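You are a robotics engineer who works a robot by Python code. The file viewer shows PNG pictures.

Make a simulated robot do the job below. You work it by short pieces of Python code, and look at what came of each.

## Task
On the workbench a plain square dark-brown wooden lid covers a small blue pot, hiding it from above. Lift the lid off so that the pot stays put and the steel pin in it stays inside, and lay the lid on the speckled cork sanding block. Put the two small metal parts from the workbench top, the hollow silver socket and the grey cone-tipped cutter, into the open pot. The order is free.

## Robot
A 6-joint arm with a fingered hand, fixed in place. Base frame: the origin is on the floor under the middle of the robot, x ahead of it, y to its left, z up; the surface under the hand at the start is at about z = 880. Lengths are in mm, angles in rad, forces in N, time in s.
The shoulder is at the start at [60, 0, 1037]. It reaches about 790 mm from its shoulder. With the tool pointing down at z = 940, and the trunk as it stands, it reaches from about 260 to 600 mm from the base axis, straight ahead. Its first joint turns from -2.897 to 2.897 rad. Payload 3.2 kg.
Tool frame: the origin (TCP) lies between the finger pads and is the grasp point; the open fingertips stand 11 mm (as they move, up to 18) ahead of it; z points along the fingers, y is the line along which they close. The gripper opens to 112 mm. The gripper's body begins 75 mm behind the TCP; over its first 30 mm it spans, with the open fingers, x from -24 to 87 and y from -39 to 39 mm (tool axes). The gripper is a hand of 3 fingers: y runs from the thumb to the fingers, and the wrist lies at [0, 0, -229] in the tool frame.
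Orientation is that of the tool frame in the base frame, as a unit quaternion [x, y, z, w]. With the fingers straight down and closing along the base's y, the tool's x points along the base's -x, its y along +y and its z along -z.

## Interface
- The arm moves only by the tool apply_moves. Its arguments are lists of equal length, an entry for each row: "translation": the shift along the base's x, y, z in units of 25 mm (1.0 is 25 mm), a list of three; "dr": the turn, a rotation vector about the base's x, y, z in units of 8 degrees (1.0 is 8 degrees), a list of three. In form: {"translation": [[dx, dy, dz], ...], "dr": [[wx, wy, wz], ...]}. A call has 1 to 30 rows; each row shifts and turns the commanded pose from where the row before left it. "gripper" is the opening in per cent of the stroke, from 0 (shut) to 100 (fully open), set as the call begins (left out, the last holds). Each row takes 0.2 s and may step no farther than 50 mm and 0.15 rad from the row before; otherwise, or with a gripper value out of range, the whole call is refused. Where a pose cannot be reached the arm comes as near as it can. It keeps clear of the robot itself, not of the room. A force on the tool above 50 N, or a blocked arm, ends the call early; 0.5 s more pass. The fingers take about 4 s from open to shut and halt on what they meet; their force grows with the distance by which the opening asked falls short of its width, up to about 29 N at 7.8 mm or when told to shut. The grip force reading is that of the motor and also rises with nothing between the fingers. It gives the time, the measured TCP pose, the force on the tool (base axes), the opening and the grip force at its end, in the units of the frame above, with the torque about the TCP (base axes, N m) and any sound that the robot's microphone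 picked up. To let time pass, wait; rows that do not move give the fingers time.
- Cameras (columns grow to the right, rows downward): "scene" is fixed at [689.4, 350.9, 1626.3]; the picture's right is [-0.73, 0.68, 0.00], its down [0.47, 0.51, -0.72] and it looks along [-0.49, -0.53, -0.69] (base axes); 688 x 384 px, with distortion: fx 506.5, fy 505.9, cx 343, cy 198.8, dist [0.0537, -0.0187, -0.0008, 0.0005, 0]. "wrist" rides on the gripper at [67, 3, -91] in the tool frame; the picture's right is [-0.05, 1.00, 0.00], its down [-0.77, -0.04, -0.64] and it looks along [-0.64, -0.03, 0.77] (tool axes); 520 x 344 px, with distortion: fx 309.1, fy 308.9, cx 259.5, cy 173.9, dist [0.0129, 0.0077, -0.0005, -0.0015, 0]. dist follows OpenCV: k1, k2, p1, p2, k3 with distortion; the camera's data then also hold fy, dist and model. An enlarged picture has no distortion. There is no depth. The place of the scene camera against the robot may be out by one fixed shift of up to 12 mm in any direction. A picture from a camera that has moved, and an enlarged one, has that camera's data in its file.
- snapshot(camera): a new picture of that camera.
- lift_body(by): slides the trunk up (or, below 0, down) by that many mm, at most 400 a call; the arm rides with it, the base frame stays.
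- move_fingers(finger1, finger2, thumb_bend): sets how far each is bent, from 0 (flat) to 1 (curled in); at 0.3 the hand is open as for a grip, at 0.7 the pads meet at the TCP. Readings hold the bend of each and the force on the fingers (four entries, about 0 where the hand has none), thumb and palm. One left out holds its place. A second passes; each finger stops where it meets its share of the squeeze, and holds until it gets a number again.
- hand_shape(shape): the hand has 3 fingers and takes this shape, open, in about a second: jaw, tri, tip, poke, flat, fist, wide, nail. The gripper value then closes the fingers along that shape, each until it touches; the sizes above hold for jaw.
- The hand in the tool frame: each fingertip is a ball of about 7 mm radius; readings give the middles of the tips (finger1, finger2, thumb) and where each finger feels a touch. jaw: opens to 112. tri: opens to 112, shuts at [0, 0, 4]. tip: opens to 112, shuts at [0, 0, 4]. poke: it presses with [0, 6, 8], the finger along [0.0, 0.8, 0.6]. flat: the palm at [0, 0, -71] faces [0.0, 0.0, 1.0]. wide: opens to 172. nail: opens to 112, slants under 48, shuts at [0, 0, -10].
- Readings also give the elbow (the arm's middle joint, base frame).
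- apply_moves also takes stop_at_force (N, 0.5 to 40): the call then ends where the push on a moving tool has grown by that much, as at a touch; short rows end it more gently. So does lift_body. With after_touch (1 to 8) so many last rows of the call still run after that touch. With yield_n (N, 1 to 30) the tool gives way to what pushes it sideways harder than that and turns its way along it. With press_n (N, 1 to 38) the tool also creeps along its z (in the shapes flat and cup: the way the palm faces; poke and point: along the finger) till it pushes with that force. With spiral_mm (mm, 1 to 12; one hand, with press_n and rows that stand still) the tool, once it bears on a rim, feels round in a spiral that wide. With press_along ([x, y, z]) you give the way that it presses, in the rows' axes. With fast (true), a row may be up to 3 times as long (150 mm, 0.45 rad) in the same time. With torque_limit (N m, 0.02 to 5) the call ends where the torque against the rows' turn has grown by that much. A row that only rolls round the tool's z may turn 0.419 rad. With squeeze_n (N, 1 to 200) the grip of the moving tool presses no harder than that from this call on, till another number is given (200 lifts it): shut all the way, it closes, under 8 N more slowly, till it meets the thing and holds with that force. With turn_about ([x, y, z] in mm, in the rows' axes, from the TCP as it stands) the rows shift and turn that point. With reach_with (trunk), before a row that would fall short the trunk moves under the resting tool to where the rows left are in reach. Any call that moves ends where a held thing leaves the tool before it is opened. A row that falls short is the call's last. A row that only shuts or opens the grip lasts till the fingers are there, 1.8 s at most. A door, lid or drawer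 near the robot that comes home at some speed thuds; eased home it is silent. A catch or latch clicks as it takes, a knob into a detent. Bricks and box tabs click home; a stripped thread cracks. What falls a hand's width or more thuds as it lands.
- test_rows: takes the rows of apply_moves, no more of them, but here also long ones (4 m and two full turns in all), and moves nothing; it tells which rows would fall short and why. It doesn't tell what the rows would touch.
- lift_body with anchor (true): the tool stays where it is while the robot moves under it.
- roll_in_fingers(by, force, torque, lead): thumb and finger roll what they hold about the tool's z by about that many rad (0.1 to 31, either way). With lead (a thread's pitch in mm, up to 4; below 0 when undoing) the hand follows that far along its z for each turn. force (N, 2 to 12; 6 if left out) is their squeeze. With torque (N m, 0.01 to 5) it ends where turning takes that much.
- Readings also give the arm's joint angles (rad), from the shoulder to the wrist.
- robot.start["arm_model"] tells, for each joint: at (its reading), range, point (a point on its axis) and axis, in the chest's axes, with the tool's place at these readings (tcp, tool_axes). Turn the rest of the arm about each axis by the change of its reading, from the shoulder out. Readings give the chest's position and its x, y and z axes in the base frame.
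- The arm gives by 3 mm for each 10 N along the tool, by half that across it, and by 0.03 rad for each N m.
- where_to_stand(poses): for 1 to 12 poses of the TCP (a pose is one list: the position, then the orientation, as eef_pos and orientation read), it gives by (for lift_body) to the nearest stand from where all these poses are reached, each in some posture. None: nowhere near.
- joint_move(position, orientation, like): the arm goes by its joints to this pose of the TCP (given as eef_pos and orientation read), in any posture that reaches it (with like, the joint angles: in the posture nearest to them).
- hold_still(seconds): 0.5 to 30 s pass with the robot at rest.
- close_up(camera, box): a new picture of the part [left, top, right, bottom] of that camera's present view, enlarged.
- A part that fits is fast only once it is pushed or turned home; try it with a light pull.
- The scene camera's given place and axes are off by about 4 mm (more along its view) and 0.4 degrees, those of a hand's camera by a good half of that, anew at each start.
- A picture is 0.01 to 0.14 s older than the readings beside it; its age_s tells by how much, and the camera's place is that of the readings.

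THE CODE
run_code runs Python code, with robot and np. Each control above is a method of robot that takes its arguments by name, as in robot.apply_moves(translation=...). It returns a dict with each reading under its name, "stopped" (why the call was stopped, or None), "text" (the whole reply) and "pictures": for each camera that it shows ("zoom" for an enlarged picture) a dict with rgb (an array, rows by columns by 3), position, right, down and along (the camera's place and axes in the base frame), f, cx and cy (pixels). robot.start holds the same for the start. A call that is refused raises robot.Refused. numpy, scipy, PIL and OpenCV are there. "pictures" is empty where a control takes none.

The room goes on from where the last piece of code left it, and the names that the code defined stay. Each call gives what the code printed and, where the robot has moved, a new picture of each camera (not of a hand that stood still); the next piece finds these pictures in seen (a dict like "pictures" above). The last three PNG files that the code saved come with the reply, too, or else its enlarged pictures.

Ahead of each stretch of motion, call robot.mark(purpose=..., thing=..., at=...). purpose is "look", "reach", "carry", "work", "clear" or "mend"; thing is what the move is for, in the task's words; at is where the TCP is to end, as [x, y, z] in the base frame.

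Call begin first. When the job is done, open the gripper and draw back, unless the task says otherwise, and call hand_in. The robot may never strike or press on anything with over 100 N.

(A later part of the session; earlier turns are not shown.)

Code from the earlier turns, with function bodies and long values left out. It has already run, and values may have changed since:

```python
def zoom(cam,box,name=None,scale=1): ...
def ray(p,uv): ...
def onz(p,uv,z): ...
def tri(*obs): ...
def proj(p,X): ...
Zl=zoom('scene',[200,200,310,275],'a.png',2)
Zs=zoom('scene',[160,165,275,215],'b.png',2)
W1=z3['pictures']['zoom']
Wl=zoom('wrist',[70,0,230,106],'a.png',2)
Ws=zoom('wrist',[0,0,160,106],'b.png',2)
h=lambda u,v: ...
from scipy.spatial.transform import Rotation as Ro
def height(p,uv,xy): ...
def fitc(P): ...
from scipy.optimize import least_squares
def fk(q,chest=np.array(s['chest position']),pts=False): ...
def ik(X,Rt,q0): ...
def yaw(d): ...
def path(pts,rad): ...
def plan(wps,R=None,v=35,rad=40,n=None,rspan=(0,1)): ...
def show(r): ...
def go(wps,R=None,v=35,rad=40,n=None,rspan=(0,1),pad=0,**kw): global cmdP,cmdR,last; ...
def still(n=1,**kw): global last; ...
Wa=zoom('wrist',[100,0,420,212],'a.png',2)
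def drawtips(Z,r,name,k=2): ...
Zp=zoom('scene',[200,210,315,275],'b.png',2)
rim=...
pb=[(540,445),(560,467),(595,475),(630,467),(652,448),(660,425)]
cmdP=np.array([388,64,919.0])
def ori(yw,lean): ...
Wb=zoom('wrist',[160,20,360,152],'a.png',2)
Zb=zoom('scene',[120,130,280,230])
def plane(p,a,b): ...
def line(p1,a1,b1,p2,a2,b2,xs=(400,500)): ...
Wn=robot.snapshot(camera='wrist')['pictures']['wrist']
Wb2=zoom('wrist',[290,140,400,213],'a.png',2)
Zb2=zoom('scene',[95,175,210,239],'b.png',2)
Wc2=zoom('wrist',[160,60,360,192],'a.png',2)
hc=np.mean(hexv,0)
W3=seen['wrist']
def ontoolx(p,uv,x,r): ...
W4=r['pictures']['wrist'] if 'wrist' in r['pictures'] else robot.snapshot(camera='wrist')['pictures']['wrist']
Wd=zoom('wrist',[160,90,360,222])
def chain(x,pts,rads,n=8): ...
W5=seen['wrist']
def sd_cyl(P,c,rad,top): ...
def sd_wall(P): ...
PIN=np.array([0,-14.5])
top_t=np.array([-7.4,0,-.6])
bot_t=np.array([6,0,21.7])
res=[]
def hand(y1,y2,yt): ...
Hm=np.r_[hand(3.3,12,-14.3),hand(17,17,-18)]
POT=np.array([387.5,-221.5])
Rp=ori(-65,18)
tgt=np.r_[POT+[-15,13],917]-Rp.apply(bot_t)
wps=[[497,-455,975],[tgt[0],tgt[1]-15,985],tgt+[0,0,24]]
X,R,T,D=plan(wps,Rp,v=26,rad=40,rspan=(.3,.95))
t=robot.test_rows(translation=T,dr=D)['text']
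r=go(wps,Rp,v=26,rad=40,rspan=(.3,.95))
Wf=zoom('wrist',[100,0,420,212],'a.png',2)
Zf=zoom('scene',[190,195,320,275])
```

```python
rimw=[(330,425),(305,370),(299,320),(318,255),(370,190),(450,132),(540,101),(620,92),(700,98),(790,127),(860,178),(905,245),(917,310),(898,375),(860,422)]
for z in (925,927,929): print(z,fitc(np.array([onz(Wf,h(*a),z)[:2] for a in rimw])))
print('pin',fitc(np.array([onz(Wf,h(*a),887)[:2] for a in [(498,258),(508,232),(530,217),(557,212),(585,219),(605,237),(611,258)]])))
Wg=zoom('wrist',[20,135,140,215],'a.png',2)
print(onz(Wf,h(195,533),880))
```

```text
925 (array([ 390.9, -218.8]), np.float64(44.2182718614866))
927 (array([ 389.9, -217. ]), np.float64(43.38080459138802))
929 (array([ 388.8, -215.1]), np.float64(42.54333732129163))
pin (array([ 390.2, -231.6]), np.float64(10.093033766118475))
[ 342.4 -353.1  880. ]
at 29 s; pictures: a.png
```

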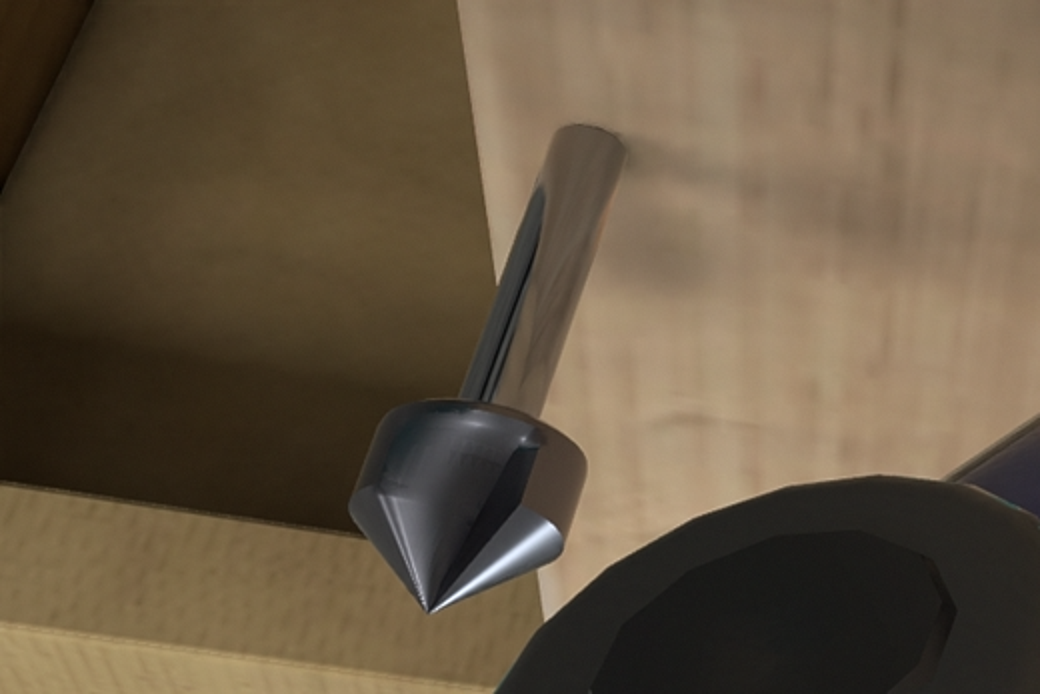

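```python
obs={
'L0':[(Zl,h(709,76)),(Wl,h(158,121))],
'L1':[(Zl,h(1033,356)),(Wl,h(765,88))],
'L2':[(Zl,h(584,649)),(Wl,h(864,654)),(Wa,h(833,599))],
'L3':[(Zl,h(265,341)),(Wl,h(355,678)),(Wa,h(257,620))],
'tdot2':[(Zs,h(889,568)),(Ws,h(270,85)),(Wf,h(195,533))],
'tdot':[(Zb,h(552,548)),(Wb,h(488,179))],
'tsmall':[(Zb2,h(514,606)),(Wn,(379,136)),(W3,(316,29.5)),(W4,(337,62))],
'tspot':[(Wa,h(766,650)),(W1,(437.5,248.5))],
'sock':[(Zb2,h(375,380)),(Wb2,h(523,527)),(Wc2,h(*hc)),(Wd,h(542,430))],
'ctip':[(Zs,h(1101,216)),(Wg,h(428,613))],
'tcbase':[(Zs,h(1134,415)),(Wg,h(589,147))],
}
def isscene(p): return p['position'][2]>1600
def corr(p,x):
    e=x[:6] if isscene(p) else x[6:12]
    M=np.array([p['right'],p['down'],p['along']]).T
    M2=M@Ro.from_rotvec(np.radians(e[3:])).as_matrix()
    q=dict(p);q['position']=p['position']+M@e[:3];q['right'],q['down'],q['along']=M2.T
    return q
def ang(p,uv,X):
    o,d=ray(p,uv);v=X-o;dist=np.linalg.norm(v);e=v-d*(v@d)
    return np.array([e@p['right'],e@p['down']]),dist
P4=np.array([511.8,-471.2,902.9]);R4=Ro.from_quat([0.377,0.887,-0.105,0.245])
tipsobs=[(Wd,h(897,152),P4+R4.apply([10,24.5,5])),(Wd,h(872,383),P4+R4.apply([-10,24.5,5])),(Wd,h(180,298),P4+R4.apply([0,-25.5,4]))]
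def BA():
    names=list(obs)
    x0=np.r_[np.zeros(12),880,387,-221,927,42,937,np.concatenate([tri(*obs[n])[0] for n in names])]
    def f(x):
        out=[x[:3]/7,x[3:6]/.4,x[6:9]/2.5,x[9:12]/.3]
        Xs={n:x[18+3*i:21+3*i] for i,n in enumerate(names)}
        for n in names:
            for p,uv in obs[n]:
                e,d=ang(corr(p,x),uv,Xs[n]);out.append(e/(.4 if isscene(p) else .4+d*.001))
            if n[0]=='t': out.append([(Xs[n][2]-x[12])/.2])
            if n[0]=='L': out.append([(Xs[n][2]-x[17])/.3])
        out.append((Xs['ctip']-Xs['tcbase'])[:2]/.3)
        out.append([(Xs['sock'][2]-x[12]-26)/.7,(x[17]-x[15]-10)/1])
        for p,pts in ((Zp,rim),(Wf,rimw)):
            pc=corr(p,x);out.append([(np.linalg.norm(onz(pc,h(*a),x[15])[:2]-x[13:15])-x[16])/1. for a in pts])
        for p,uv,X in tipsobs: out.append(ang(corr(p,x),uv,X)[0]/1.2)
        return np.concatenate(out)
    sol=least_squares(f,x0);x=sol.x;sd=np.sqrt(np.diag(np.linalg.inv(sol.jac.T@sol.jac)))
    with np.printoptions(precision=2):
        print(sol.cost,len(sol.fun));print(x[:6],x[6:12]);print('table,pot,lid',x[12:18],sd[12:18])
        for i,n in enumerate(names): print(n,x[18+3*i:21+3*i],sd[18+3*i:21+3*i])
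    return x
xc=BA()
print('pin',fitc(np.array([onz(corr(Zp,xc),h(*a),xc[12]+7)[:2] for a in pb])))
```

```text
20.763074880666696 118
[ 2.75  0.29 -9.42 -0.25  0.02  0.47] [-0.71  0.95  2.23 -0.25  0.09  0.26]
table,pot,lid [ 881.68  389.63 -217.98  928.48   42.33  936.49] [0.94 0.52 0.85 1.11 0.27 1.04]
L0 [ 339.88 -268.14  936.46] [0.68 0.84 1.08]
L1 [ 339.98 -169.21  936.5 ] [0.73 0.73 1.08]
L2 [ 438.44 -169.31  936.56] [0.69 0.66 1.04]
L3 [ 438.71 -268.73  936.26] [0.63 0.69 1.05]
tdot2 [ 343.18 -355.11  881.64] [0.62 1.02 0.96]
tdot [ 416.41 -439.83  881.69] [0.65 0.87 0.96]
tsmall [ 516.97 -439.87  881.63] [0.78 0.78 0.94]
tspot [ 505.26 -162.72  881.67] [1.05 0.86 0.96]
sock [ 516.12 -475.08  908.94] [0.84 0.95 0.92]
ctip [ 288.84 -357.45  928.97] [0.7  1.23 1.05]
tcbase [ 288.91 -357.46  881.66] [0.71 1.2  0.96]
pin (array([ 389. , -233.6]), np.float64(9.867445352155439))
at 29 s; pictures: none, as the robot has not moved
```

```python
POT=np.array([389.3,-218.3])
tgt=np.r_[POT+[-15,12.5],917.5]-Rp.apply(bot_t);print(tgt)
robot.mark(purpose='carry',thing='hollow silver socket',at=np.round(tgt).tolist())
r=go([tgt],n=5,stop_at_force=2)
Zf=zoom('scene',[190,195,320,275]);drawtips(corr(Zf,xc),r,'a.png')
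if not r['stopped']:
    robot.mark(purpose='clear',thing='hollow silver socket',at=np.round(tgt).tolist())
    r=still(1,gripper=19)
    Zf=zoom('scene',[190,195,320,275],'b.png',2)
```

```text
[ 373.9 -204.9  940. ]
clock: 30.0
eef_pos: [372.9, -204.3, 940.4]
orientation: [0.531, 0.833, -0.083, 0.13]
contact_force: [0.1, -0.2, -0.5]
moment: [0.02, 0.0, -0.01]
gripper_width: 7.3
grasp_force: 7.8
shape: jaw
bend: [0.71, 0.66, 0.66]
finger forces: [1.2, 6.8, 0.0, 0.0, 7.3, 0.0]
fingertips: [[9.8, 5.0, 4.3], [-9.9, 12.0, 4.7], [0.7, -12.8, 2.8]]
touch: [[4.8, 2.0, 6.3], [-8.7, 7.9, 4.7], [-1.3, -7.7, 4.0]]
joint angles: [0.461, 0.248, 0.0, 2.089, -0.525, 0.681, -0.801]
elbow: [151.9, -45.2, 1315.2]
joints allow a turn about the tool's z of: [3.665, -2.094]
trunk travel left (down, up): [-520.0, 70.0]
chest position: [-0.3, 0.8, 1037.6]
chest axes: [[1.0, 0.0, 0.0], [0.0, 1.0, 0.0], [0.0, 0.0, 1.0]]
clock: 31.1
eef_pos: [372.8, -204.3, 940.3]
orientation: [0.531, 0.833, -0.083, 0.131]
contact_force: [0.0, 0.0, 0.0]
mean force: [0.21, -0.24, -0.19]
moment: [-0.01, 0.02, -0.02]
gripper_width: 21.2
grasp_force: 0.0
shape: jaw
bend: [0.63, 0.62, 0.62]
finger forces: [0.0, 0.1, 0.1, 0.0, 0.0, 0.0]
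fingertips: [[10.1, 17.7, 3.5], [-10.3, 16.4, 4.6], [0.2, -18.8, 3.3]]
joint angles: [0.461, 0.248, 0.0, 2.091, -0.525, 0.679, -0.799]
elbow: [151.9, -45.2, 1315.2]
joints allow a turn about the tool's z of: [3.665, -2.094]
trunk travel left (down, up): [-520.0, 70.0]
chest position: [-0.3, 0.8, 1037.6]
chest axes: [[1.0, 0.0, 0.0], [0.0, 1.0, 0.0], [0.0, 0.0, 1.0]]
at 31 s; pictures: scene, wrist, a.png, b.png
```

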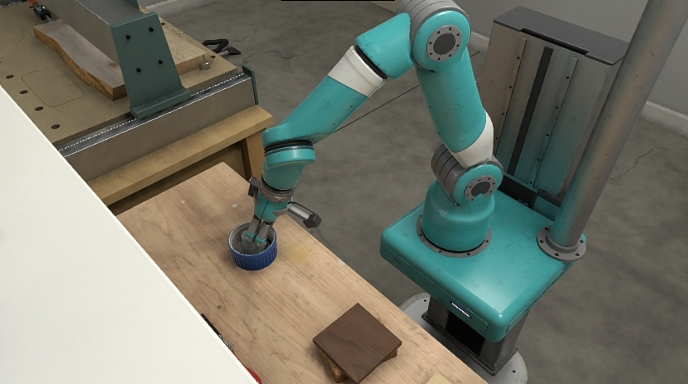

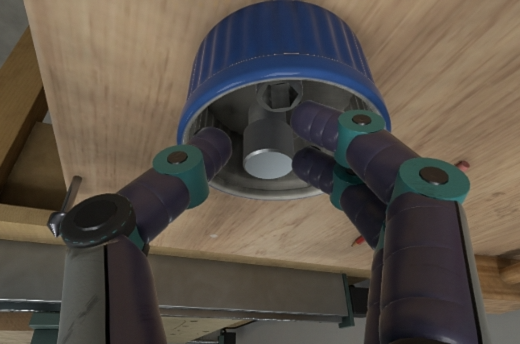

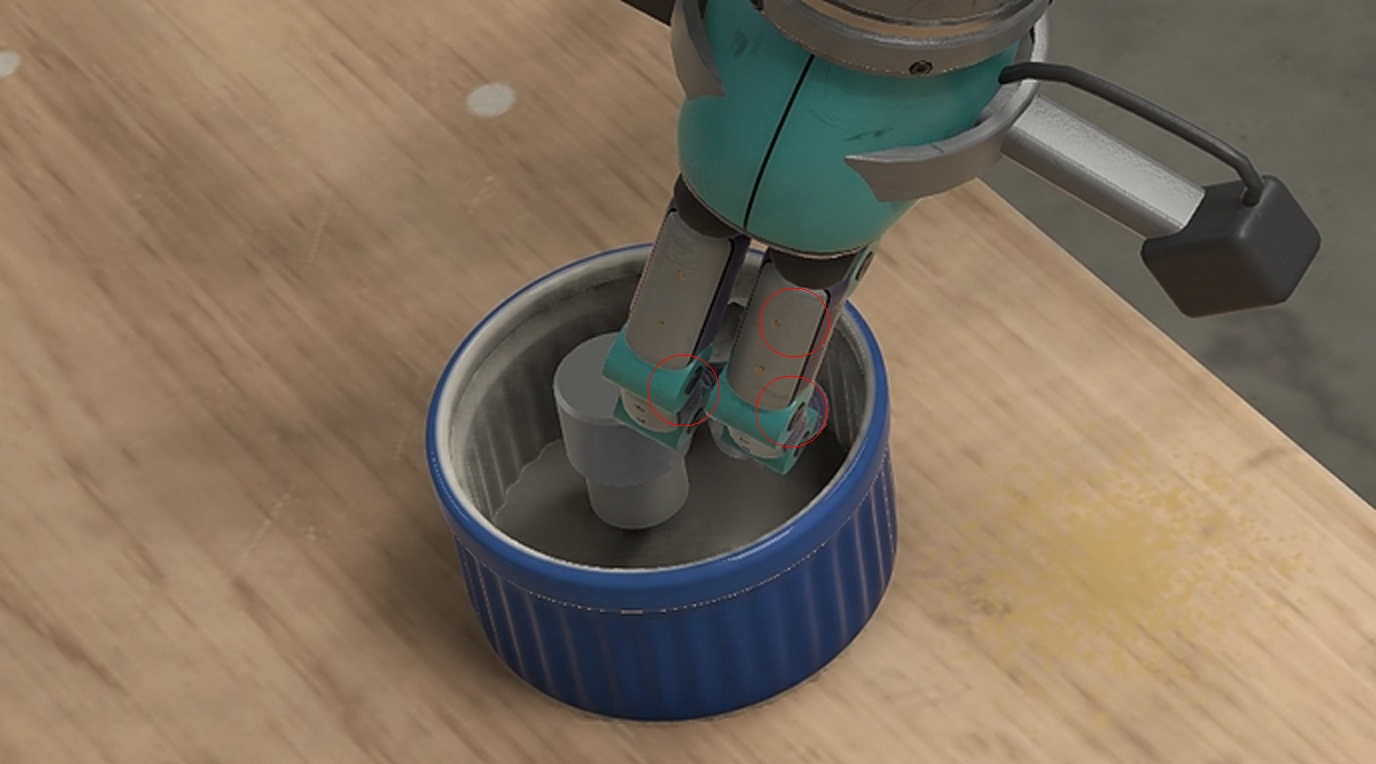

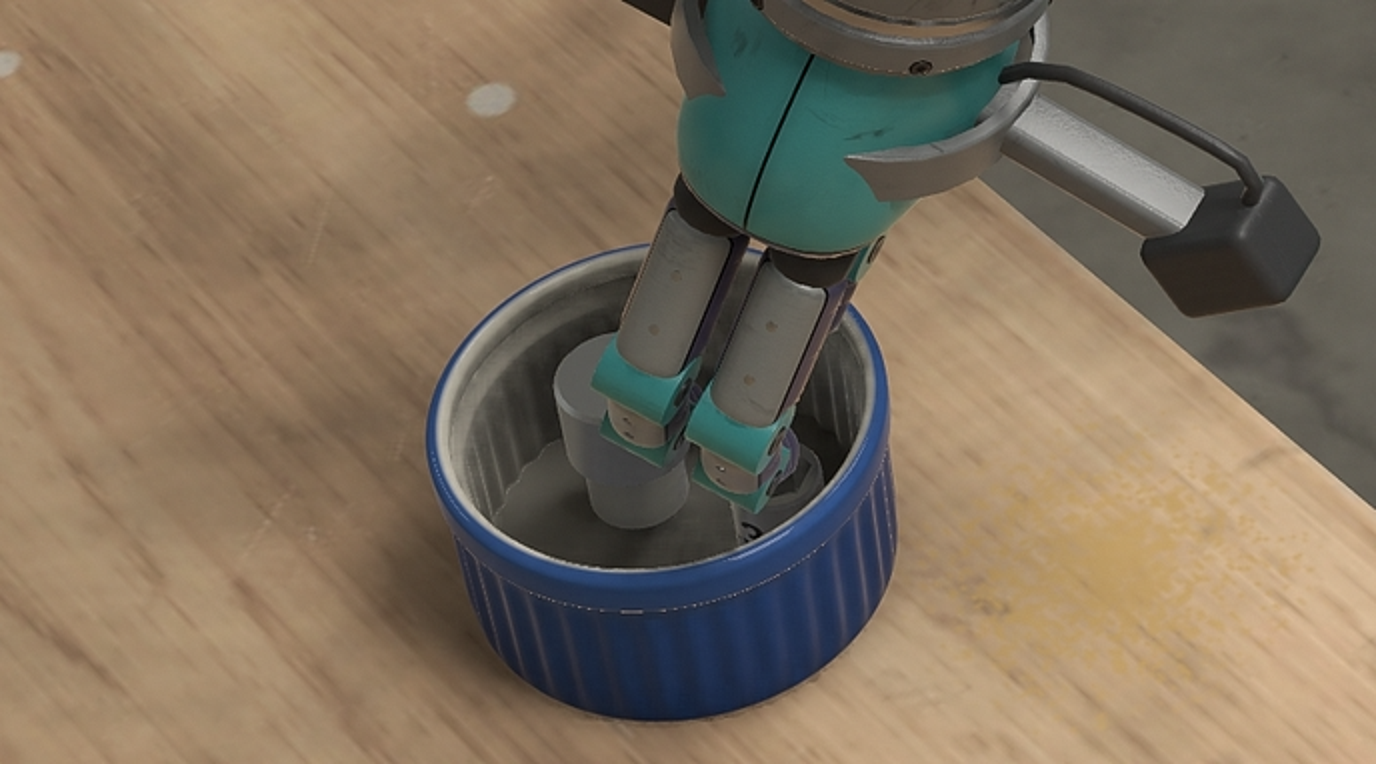

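```python
W6=seen['wrist']
CUT=np.array([288.9,-357.5])
Wgc=corr(Wg,xc)
print([height(Wgc,h(*a),CUT) for a in [(482,447),(457,527),(428,613)]])
Wh=zoom('wrist',[210,50,350,143],'a.png',2)
sp=onz(corr(W6,xc),(279,94),914.7);print(sp,sp[:2]-POT)
SOC=sp[:2]-POT;PIN=np.array([389,-233.6])-POT
Hm=np.r_[hand(11.6,11.6,-13),hand(16.5,16.5,-18)]
cb=np.array([0,1.4,39]);ct=np.array([0,1.4,0])
for yw in (-150,-135,-120,-105,-90,-75,-60,-45,-30,-15,0):
    R=ori(yw,0);Hw=R.apply(Hm[:,:3]-cb);best=None
    for x in range(4,27,2):
      for y in range(-4,25,2):
        S=np.array([x,y])
        if np.linalg.norm(S)>38-8.3-4 or np.linalg.norm(S-PIN)<12.3+8.3+4 or np.linalg.norm(S-SOC)<9+8.3+4: continue
        for z in range(925,886,-1):
            P=Hw+[x,y,z-1.5]
            if min((sd_wall(P)-Hm[:,3]).min(),(sd_cyl(P,PIN,12.3,921)-Hm[:,3]).min())<2: break
        if best is None or z+1<best[0]: best=(z+1,x,y)
    print(yw,best)
```

```text
[array([ 288.7, -357.5,  913. ]), array([ 288.8, -357.5,  920.6]), array([ 288.9, -357.5,  928.6])]
[ 379.4 -198.1  914.7] [-9.9 20.2]
-150 (897, 8, 8)
-135 (896, 10, 12)
-120 (897, 8, 8)
-105 (897, 8, 8)
-90 (898, 8, 8)
-75 (898, 8, 8)
-60 (898, 8, 8)
-45 (897, 8, 8)
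-30 (898, 8, 8)
-15 (898, 8, 8)
0 (898, 8, 8)
at 31 s; pictures: a.png
```

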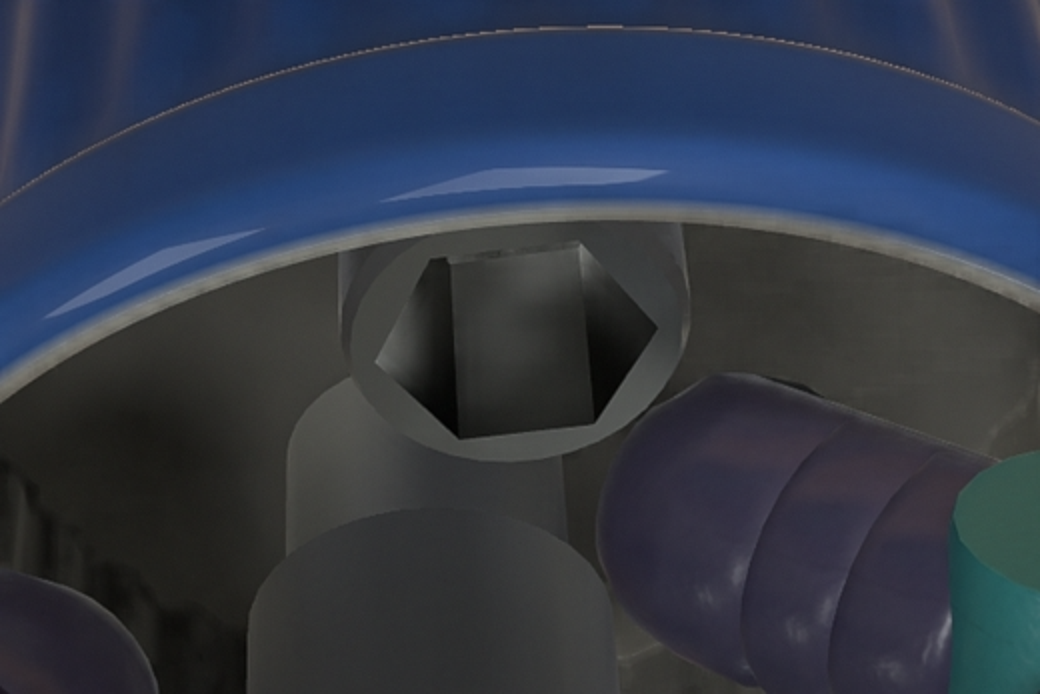

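```python
Rc=ori(-45,0)
gp=np.r_[CUT,916.7]-Rc.apply([0,1.4,4.2]);print(gp)
robot.mark(purpose='reach',thing='grey cone-tipped cutter',at=np.round(gp).tolist())
r=go([[372,-203,985],[gp[0],gp[1],985],gp+[0,0,28]],Rc,v=28,rad=35,rspan=(.12,.88),gripper=29)
Wi=zoom('wrist',[160,0,360,190],'a.png',2)
Zi=zoom('scene',[200,135,315,200]);drawtips(corr(Zi,xc),r,'b.png')
print(proj(corr(Wi,xc),np.r_[CUT,928.9])*2+.5)
Zq=zoom('scene',[200,210,315,275],'c.png',1.5)
```

```text
[ 287.9 -358.5  920.9]
clock: 34.1
eef_pos: [287.9, -358.1, 949.2]
orientation: [0.384, 0.923, -0.001, 0.002]
contact_force: [0.7, 0.2, -0.2]
moment: [-0.01, -0.02, 0.02]
gripper_width: 31.8
grasp_force: 0.0
shape: jaw
bend: [0.59, 0.58, 0.59]
finger forces: [0.1, 0.1, 0.1, 0.0, 0.0, 0.0]
fingertips: [[9.7, 24.2, 4.3], [-10.0, 22.8, 4.3], [0.2, -25.1, 4.0]]
joint angles: [1.004, 0.531, 0.0, 1.546, -0.346, 1.248, -2.131]
elbow: [157.9, -152.1, 1275.1]
joints allow a turn about the tool's z of: [5.061, -0.873]
trunk travel left (down, up): [-520.0, 70.0]
chest position: [-0.3, 0.8, 1037.6]
chest axes: [[1.0, 0.0, 0.0], [0.0, 1.0, 0.0], [0.0, 0.0, 1.0]]
[540.8 465.8]
at 34 s; pictures: scene, wrist, a.png, b.png, c.png
```

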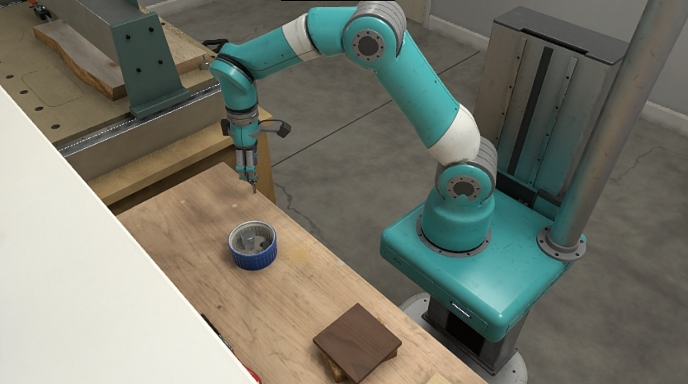

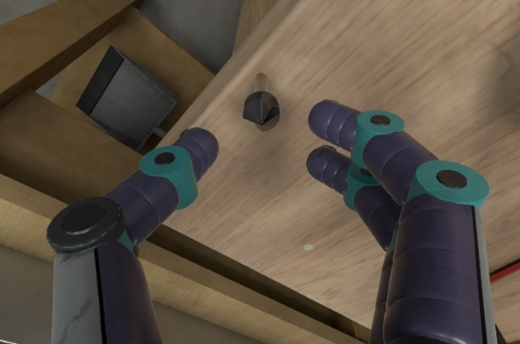

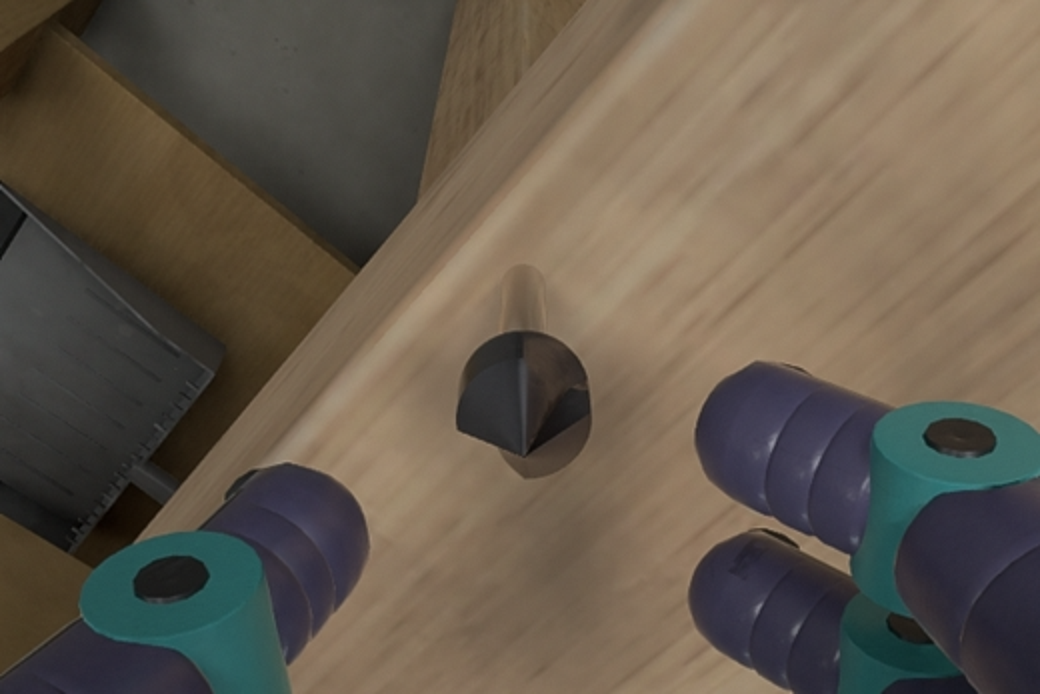

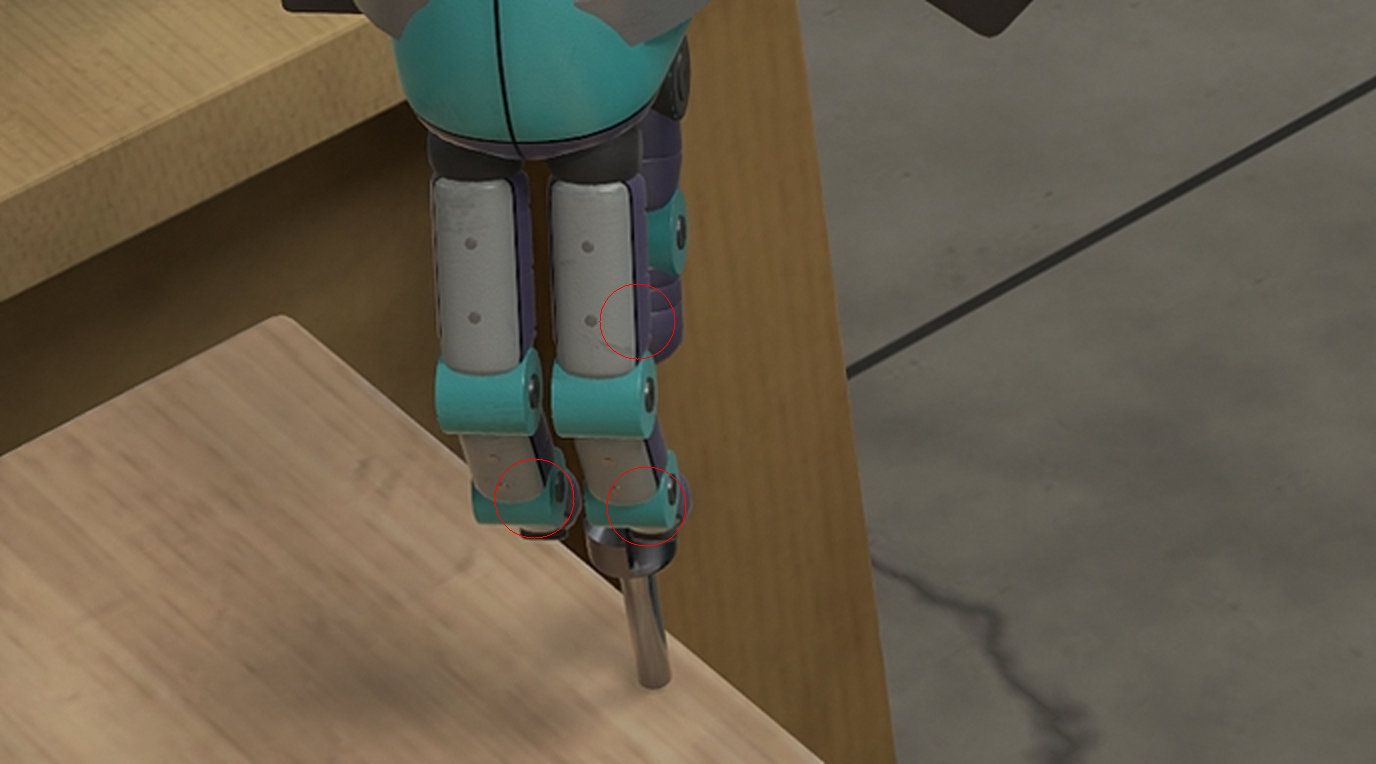

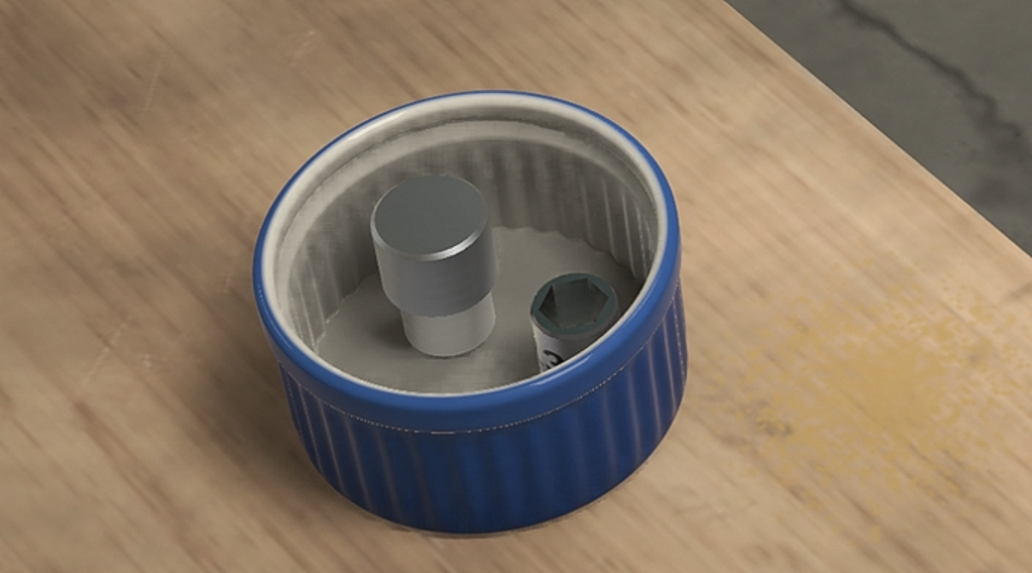

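```python
W7=seen['wrist'];P7=np.array(r['eef_pos']);R7=Ro.from_quat(r['orientation'])
obs['ctip'].append((Wi,h(525,458)));obs['tcbase'].append((Wi,h(523,284)));obs['tdot'].append((W7,(308,247)))
tipsobs+=[(Wi,h(765,425),P7+R7.apply([10,23.5,4.4])),(Wi,h(752,592),P7+R7.apply([-10,23.3,4.4])),(Wi,h(298,535),P7+R7.apply([0,-24.6,3.7])),
 (Zi,h(643,322),P7+R7.apply([0,-24.6,3.7])),(Zi,h(653,505),P7+R7.apply([10,23.5,4.4]))]
xc=BA()
Wic=corr(Wi,xc)
for zt in (928,929,930): print(R7.inv().apply(onz(Wic,h(525,458),zt)-P7),R7.inv().apply(onz(Wic,h(523,284),zt-47.3)-P7))
```

```text
35.79476099830872 134
[  1.69  -0.7  -13.14  -0.23   0.1    0.35] [-0.62  2.2   0.86 -0.27  0.12  0.29]
table,pot,lid [ 882.09  389.86 -217.84  929.85   42.46  937.94] [0.71 0.47 0.76 0.94 0.26 0.85]
L0 [ 340.11 -268.06  937.92] [0.61 0.76 0.89]
L1 [ 340.12 -168.99  937.96] [0.68 0.67 0.89]
L2 [ 438.89 -168.96  938.02] [0.67 0.59 0.85]
L3 [ 439.19 -268.57  937.68] [0.59 0.63 0.85]
tdot2 [ 343.12 -355.94  882.08] [0.53 0.77 0.73]
tdot [ 416.37 -440.59  881.99] [0.55 0.68 0.73]
tsmall [ 517.77 -440.05  882.11] [0.67 0.68 0.72]
tspot [ 506.64 -162.28  882.09] [0.97 0.79 0.73]
sock [ 516.88 -475.52  909.76] [0.71 0.84 0.72]
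ctip [ 288.19 -358.68  929.4 ] [0.46 0.58 0.76]
tcbase [ 288.24 -358.63  882.03] [0.47 0.57 0.71]
[-0.9 -0.5 21.2] [-0.1 -0.3 68.5]
[-0.3 -0.4 20.2] [ 0.3 -0.3 67.5]
[ 0.3 -0.4 19.2] [ 0.7 -0.3 66.5]
at 34 s; pictures: none, as the robot has not moved
```

```python
CUT=np.array([288.1,-358.7])
gp=np.r_[CUT,917.0]-Rc.apply([0,1.3,4.2]);print(gp)
r=go([gp+[0,0,-.4]],n=5)
Wj=zoom('wrist',[170,80,370,212]);drawtips(corr(Wj,xc),r,'a.png')
print(proj(corr(Wj,xc),np.r_[CUT,929.3])*2+.5)
Zj=zoom('scene',[200,145,315,210]);drawtips(corr(Zj,xc),r,'b.png')
```

```text
[ 287.2 -359.6  921.2]
clock: 35.6
eef_pos: [286.8, -358.6, 921.7]
orientation: [0.384, 0.923, -0.001, 0.002]
contact_force: [0.6, 0.3, 0.4]
moment: [-0.02, 0.02, 0.0]
gripper_width: 31.8
grasp_force: 0.0
shape: jaw
bend: [0.59, 0.58, 0.59]
finger forces: [0.0, 0.0, 0.0, 0.0, 0.0, 0.0]
fingertips: [[9.7, 24.2, 4.3], [-10.0, 22.8, 4.3], [0.2, -25.1, 4.0]]
joint angles: [1.007, 0.569, 0.0, 1.595, -0.311, 1.14, -2.098]
elbow: [162.7, -160.2, 1268.5]
joints allow a turn about the tool's z of: [5.061, -0.873]
trunk travel left (down, up): [-520.0, 70.0]
chest position: [-0.4, 0.8, 1037.6]
chest axes: [[1.0, 0.0, 0.0001], [0.0, 1.0, 0.0], [-0.0001, 0.0, 1.0]]
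[481.8 447.2]
at 36 s; pictures: scene, wrist, a.png, b.png
```

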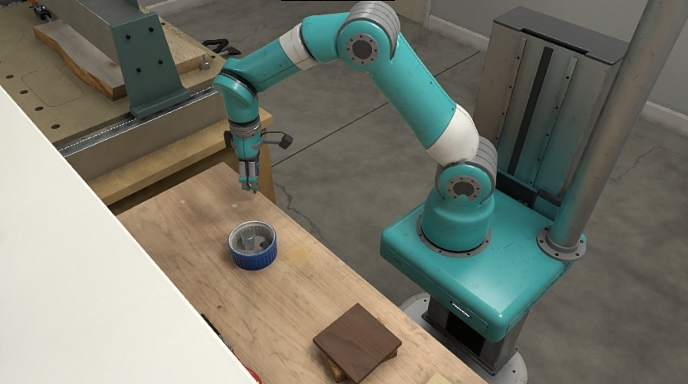

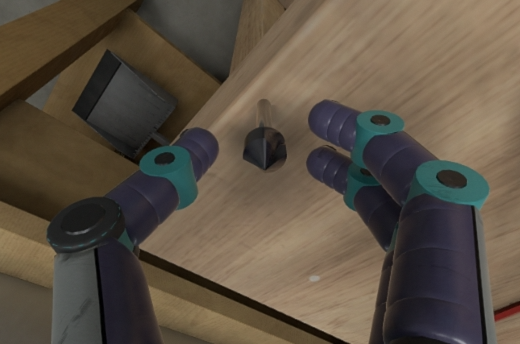

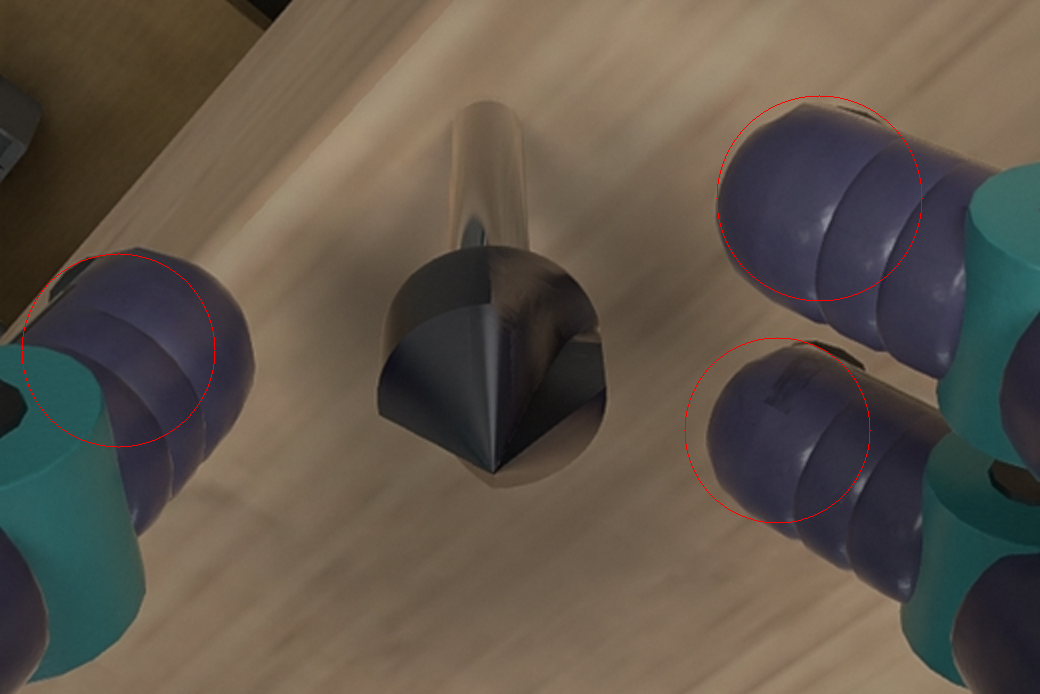

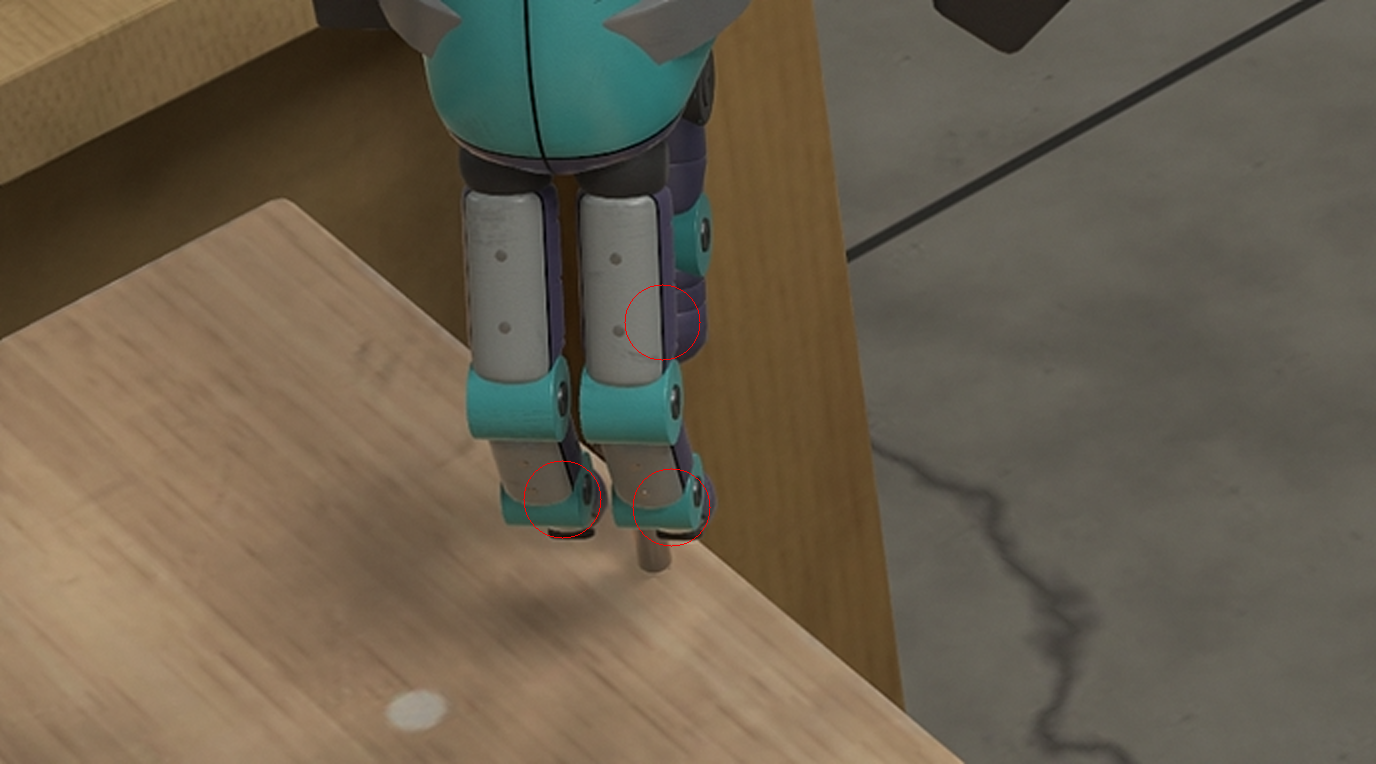

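```python
P8=np.array(r['eef_pos']);R8=Ro.from_quat(r['orientation']);Wjc=corr(Wj,xc)
for x in (-4,-3,-2,-1,0):
    a=ontoolx(Wjc,h(493,473),x,r);b=ontoolx(Wjc,h(488,131),x,r);m=ontoolx(Wjc,h(491,362),x,r)
    print(x,a,b,'len',round(b[2]-a[2],1),'mid',m,'w',np.linalg.norm(ontoolx(Wjc,h(378,390),x,r)-ontoolx(Wjc,h(607,385),x,r)).round(2))
print(ontoolx(Wjc,h(822,203),10,r),ontoolx(Wjc,h(798,436),-10,r),ontoolx(Wjc,h(150,355),0,r))
Zjc=corr(Zj,xc)
def ontooly(p,uv,y,r):
    Rn=Ro.from_quat(r['orientation']);Pn=np.array(r['eef_pos'])
    o,d=ray(p,uv);o=Rn.inv().apply(o-Pn);d=Rn.inv().apply(d);return o+d*(y-o[1])/d[1]
print('scene: tip',ontooly(corr(Zs,xc),h(1101,216),1.2,r),'thumb',ontooly(Zjc,h(668,323),-24.5,r),'f1',ontooly(Zjc,h(678,505),23.5,r),'f2',ontooly(Zjc,h(569,500),23.5,r))
```

```text
-4 [-4.   1.5 -6.7] [-4.   2.  42.8] len 49.6 mid [-4.   1.6  6.3] w 16.64
-3 [-3.   1.5 -7.9] [-3.   2.  40.9] len 48.8 mid [-3.   1.6  4.9] w 16.4
-2 [-2.   1.5 -9.2] [-2.  2. 39.] len 48.1 mid [-2.   1.6  3.5] w 16.16
-1 [ -1.    1.5 -10.4] [-1.  2. 37.] len 47.4 mid [-1.   1.6  2.1] w 15.92
0 [  0.    1.6 -11.6] [ 0.   2.  35.1] len 46.7 mid [0.  1.7 0.7] w 15.68
[10.  24.2  3. ] [-10.   24.3   3.5] [  0.  -22.7   3.4]
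scene: tip [-1.1  1.2 -8. ] thumb [  1.5 -24.5   3.7] f1 [10.9 23.5  4.5] f2 [-8.5 23.5  4. ]
at 36 s; pictures: none, as the robot has not moved
```

```python
r=go([cmdP+Rc.apply([-2.0,-.8,0])],n=2,gripper=22)
Wk=zoom('wrist',[170,80,370,212],'a.png',2)
print(R8.inv().apply(np.array(r['eef_pos'])-P8))
r=still(2,gripper=0,squeeze_n=7)
Wk=zoom('wrist',[170,80,370,212],'b.png',2)
```

```text
clock: 36.5
eef_pos: [287.0, -362.4, 920.8]
orientation: [0.384, 0.923, -0.001, 0.003]
contact_force: [-0.3, -0.5, 0.6]
moment: [0.0, -0.02, 0.01]
gripper_width: 24.7
grasp_force: 0.0
shape: jaw
bend: [0.62, 0.62, 0.61]
finger forces: [0.1, 0.1, 0.0, 0.0, 0.0, 0.0]
fingertips: [[9.9, 18.0, 4.2], [-9.8, 18.3, 4.5], [-0.3, -19.7, 2.3]]
joint angles: [1.009, 0.579, 0.0, 1.578, -0.312, 1.148, -2.101]
elbow: [161.1, -158.6, 1268.7]
joints allow a turn about the tool's z of: [5.061, -0.873]
trunk travel left (down, up): [-520.0, 70.0]
chest position: [-0.4, 0.8, 1037.6]
chest axes: [[1.0, 0.0, 0.0001], [0.0, 1.0, 0.0], [-0.0001, 0.0, 1.0]]
[-2.8 -2.5  0.9]
clock: 38.1
eef_pos: [287.0, -362.2, 920.6]
orientation: [0.384, 0.923, -0.001, 0.003]
contact_force: [-0.1, 0.3, 0.7]
mean force: [-0.08, 0.17, 0.25]
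moment: [0.03, 0.02, -0.03]
gripper_width: 9.4
grasp_force: 6.6
shape: jaw
bend: [0.67, 0.68, 0.67]
finger forces: [2.3, 2.9, 0.0, 0.1, 5.1, 0.1]
fingertips: [[9.5, 10.8, 4.0], [-9.3, 9.8, 3.9], [-0.2, -10.9, 3.4]]
touch: [[6.0, 7.2, 4.2], [-6.4, 7.6, 3.6], [-0.4, -6.1, 3.0]]
joint angles: [1.009, 0.579, 0.0, 1.58, -0.312, 1.148, -2.101]
elbow: [161.1, -158.6, 1268.7]
joints allow a turn about the tool's z of: [5.061, -0.873]
trunk travel left (down, up): [-520.0, 70.0]
chest position: [-0.3, 0.8, 1037.6]
chest axes: [[1.0, 0.0, 0.0], [0.0, 1.0, 0.0], [0.0, 0.0, 1.0]]
at 38 s; pictures: scene, wrist, a.png, b.png
```

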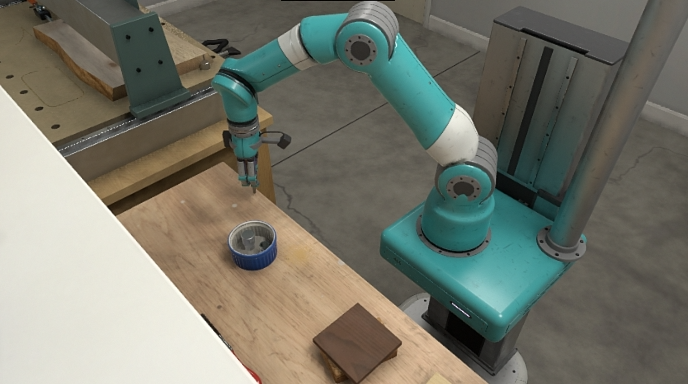

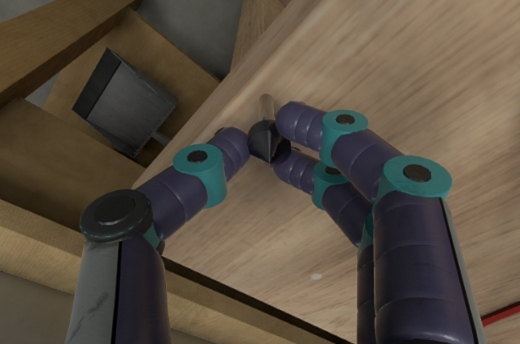

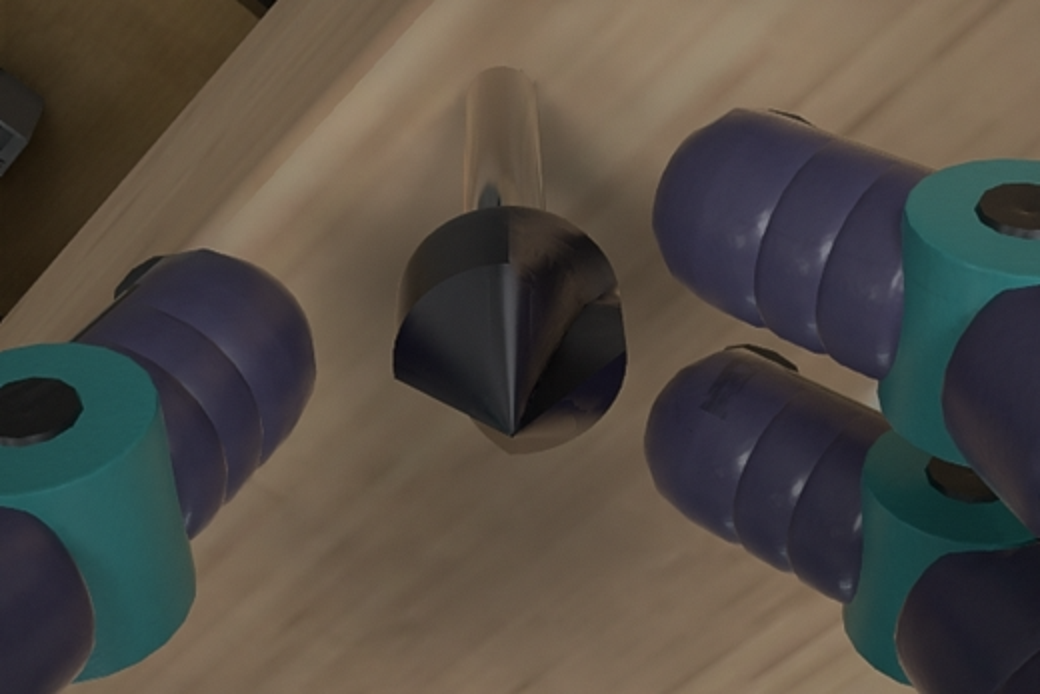

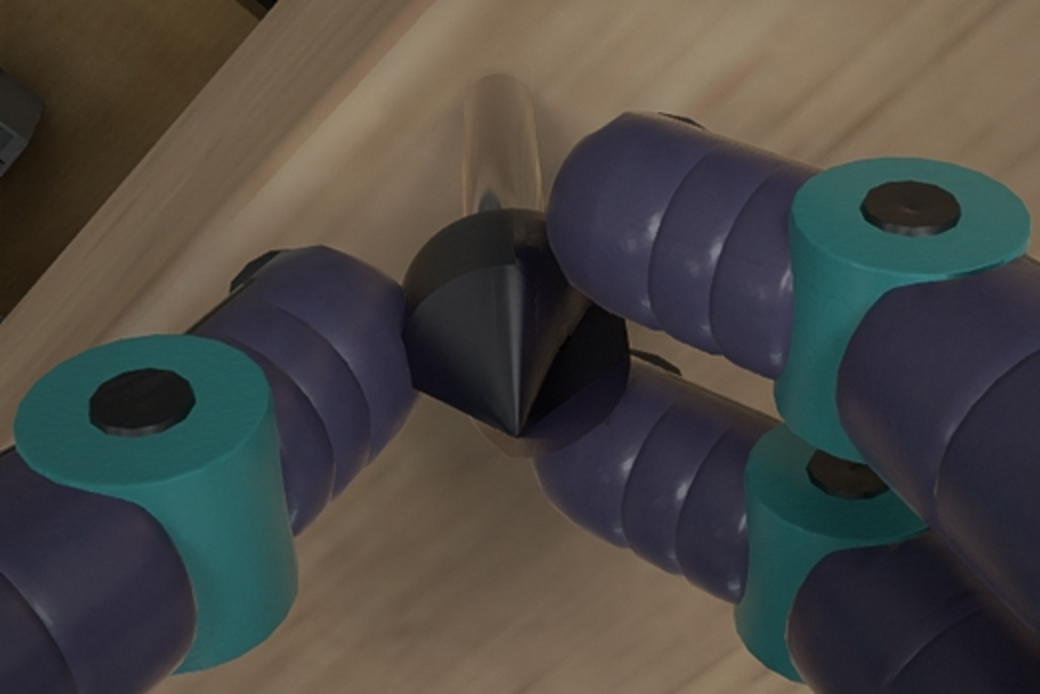

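```python
POT=np.array([389.5,-218.3])
Hm=np.r_[hand(10.5,10.5,-11),hand(16,16,-17.5)]
cb=np.array([0,2.5,38.5]);chd=np.array([0,2.7,3.5])
dirv=np.array([.95,.31,0]);dirv/=np.linalg.norm(dirv)
for yw in (-15,-30,-45,-60,-90,-120):
  for b in ([0,5],[2,6],[4,6]):
    R=Ro.from_rotvec(np.cross([0,0,1],dirv)*np.radians(12))*ori(yw,0)
    Hw=R.apply(Hm[:,:3]-cb);hd=R.apply(chd-cb)[:2]+b
    for z in range(925,886,-1):
        P=Hw+[b[0],b[1],z-2.5]
        if min((sd_wall(P)-Hm[:,3]).min(),(sd_cyl(P,PIN,12.3,921)-Hm[:,3]).min())<2: break
    q,c_=ik(np.array([395,-212,940]),R,np.array([.6,.5,0,1.7,-.3,1.1,-2]))
    print(yw,b,z+1,hd,round(np.linalg.norm(hd-PIN)-20.6,1),round(np.linalg.norm(b-PIN)-15.5,1),round(np.linalg.norm(b-SOC)-12.2,1),np.round(q,2).tolist())
```

```text
-15 [0, 5] 902 [7.  7.4] 3.3 4.8 5.9 [0.48, 0.57, -0.0, 1.54, -0.56, 1.4, -2.11]
-15 [2, 6] 904 [9.  8.4] 4.9 5.9 6.3 [0.48, 0.57, -0.0, 1.54, -0.56, 1.4, -2.11]
-15 [4, 6] 905 [11.   8.4] 5.7 6.2 7.7 [0.48, 0.57, -0.0, 1.54, -0.56, 1.4, -2.11]
-30 [0, 5] 903 [7.  7.4] 3.3 4.8 5.9 [0.48, 0.57, 0.0, 1.54, -0.56, 1.4, -1.85]
-30 [2, 6] 904 [9.  8.4] 4.9 5.9 6.3 [0.48, 0.57, 0.0, 1.54, -0.56, 1.4, -1.85]
-30 [4, 6] 905 [11.   8.4] 5.7 6.2 7.7 [0.48, 0.57, 0.0, 1.54, -0.56, 1.4, -1.85]
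-45 [0, 5] 903 [7.1 7.4] 3.3 4.8 5.9 [0.48, 0.57, 0.0, 1.54, -0.56, 1.4, -1.59]
-45 [2, 6] 904 [9.1 8.4] 4.9 5.9 6.3 [0.48, 0.57, 0.0, 1.54, -0.56, 1.4, -1.59]
-45 [4, 6] 905 [11.1  8.4] 5.7 6.2 7.7 [0.48, 0.57, 0.0, 1.54, -0.56, 1.4, -1.59]
-60 [0, 5] 902 [7.1 7.4] 3.2 4.8 5.9 [0.48, 0.57, -0.0, 1.54, -0.56, 1.4, -1.33]
-60 [2, 6] 903 [9.1 8.4] 4.9 5.9 6.3 [0.48, 0.57, -0.0, 1.54, -0.56, 1.4, -1.33]
-60 [4, 6] 904 [11.1  8.4] 5.7 6.2 7.7 [0.48, 0.57, -0.0, 1.54, -0.56, 1.4, -1.33]
-90 [0, 5] 903 [7.1 7.3] 3.1 4.8 5.9 [0.48, 0.57, -0.0, 1.54, -0.56, 1.4, -0.81]
-90 [2, 6] 904 [9.1 8.3] 4.8 5.9 6.3 [0.48, 0.57, -0.0, 1.54, -0.56, 1.4, -0.81]
-90 [4, 6] 905 [11.1  8.3] 5.6 6.2 7.7 [0.48, 0.57, -0.0, 1.54, -0.56, 1.4, -0.81]
-120 [0, 5] 901 [7.1 7.2] 3.0 4.8 5.9 [0.48, 0.57, 0.0, 1.54, -0.56, 1.4, -0.28]
-120 [2, 6] 902 [9.1 8.2] 4.7 5.9 6.3 [0.48, 0.57, 0.0, 1.54, -0.56, 1.4, -0.28]
-120 [4, 6] 904 [11.1  8.2] 5.5 6.2 7.7 [0.48, 0.57, 0.0, 1.54, -0.56, 1.4, -0.28]
at 38 s; pictures: none, as the robot has not moved
```

```python
Rq=Ro.from_rotvec(np.cross([0,0,1],dirv)*np.radians(12))*Rc
tq=np.r_[POT+[1.5,5.5],903]-Rq.apply(cb);print(tq)
robot.mark(purpose='carry',thing='grey cone-tipped cutter',at=np.round(tq).tolist())
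r=go([[cmdP[0]+3,cmdP[1]+2,1000],[tq[0],tq[1],1000],tq+[0,0,32]],Rq,v=24,rad=35,rspan=(.25,.95))
Wm=zoom('wrist',[120,0,420,200],'a.png',2)
print(proj(corr(Wm,xc),np.array(r['eef_pos'])+Ro.from_quat(r['orientation']).apply(cb))*2)
Zf=zoom('scene',[190,195,320,275],'b.png',2)
```

```text
[ 396.9 -212.1  941.1]
clock: 42.0
eef_pos: [396.7, -212.6, 972.4]
orientation: [0.38, 0.919, -0.068, -0.08]
contact_force: [-0.8, 0.7, -0.2]
moment: [0.01, 0.0, 0.0]
gripper_width: 10.0
grasp_force: 6.9
shape: jaw
bend: [0.67, 0.68, 0.66]
finger forces: [2.5, 3.0, 0.0, 0.0, 5.4, 0.0]
fingertips: [[9.5, 10.8, 4.0], [-9.3, 9.8, 3.9], [-0.2, -10.9, 3.4]]
touch: [[6.3, 8.5, 4.0], [-5.9, 6.8, 4.0], [0.4, -5.1, 3.0]]
joint angles: [0.475, 0.529, 0.0, 1.473, -0.606, 1.539, -1.658]
elbow: [218.8, -82.0, 1276.2]
joints allow a turn about the tool's z of: [4.538, -1.222]
trunk travel left (down, up): [-520.0, 70.0]
chest position: [-0.4, 0.8, 1037.6]
chest axes: [[1.0, 0.0, 0.0001], [0.0, 1.0, -0.0001], [-0.0001, 0.0001, 1.0]]
[495.3 352.1]
at 42 s; pictures: scene, wrist, a.png, b.png
```

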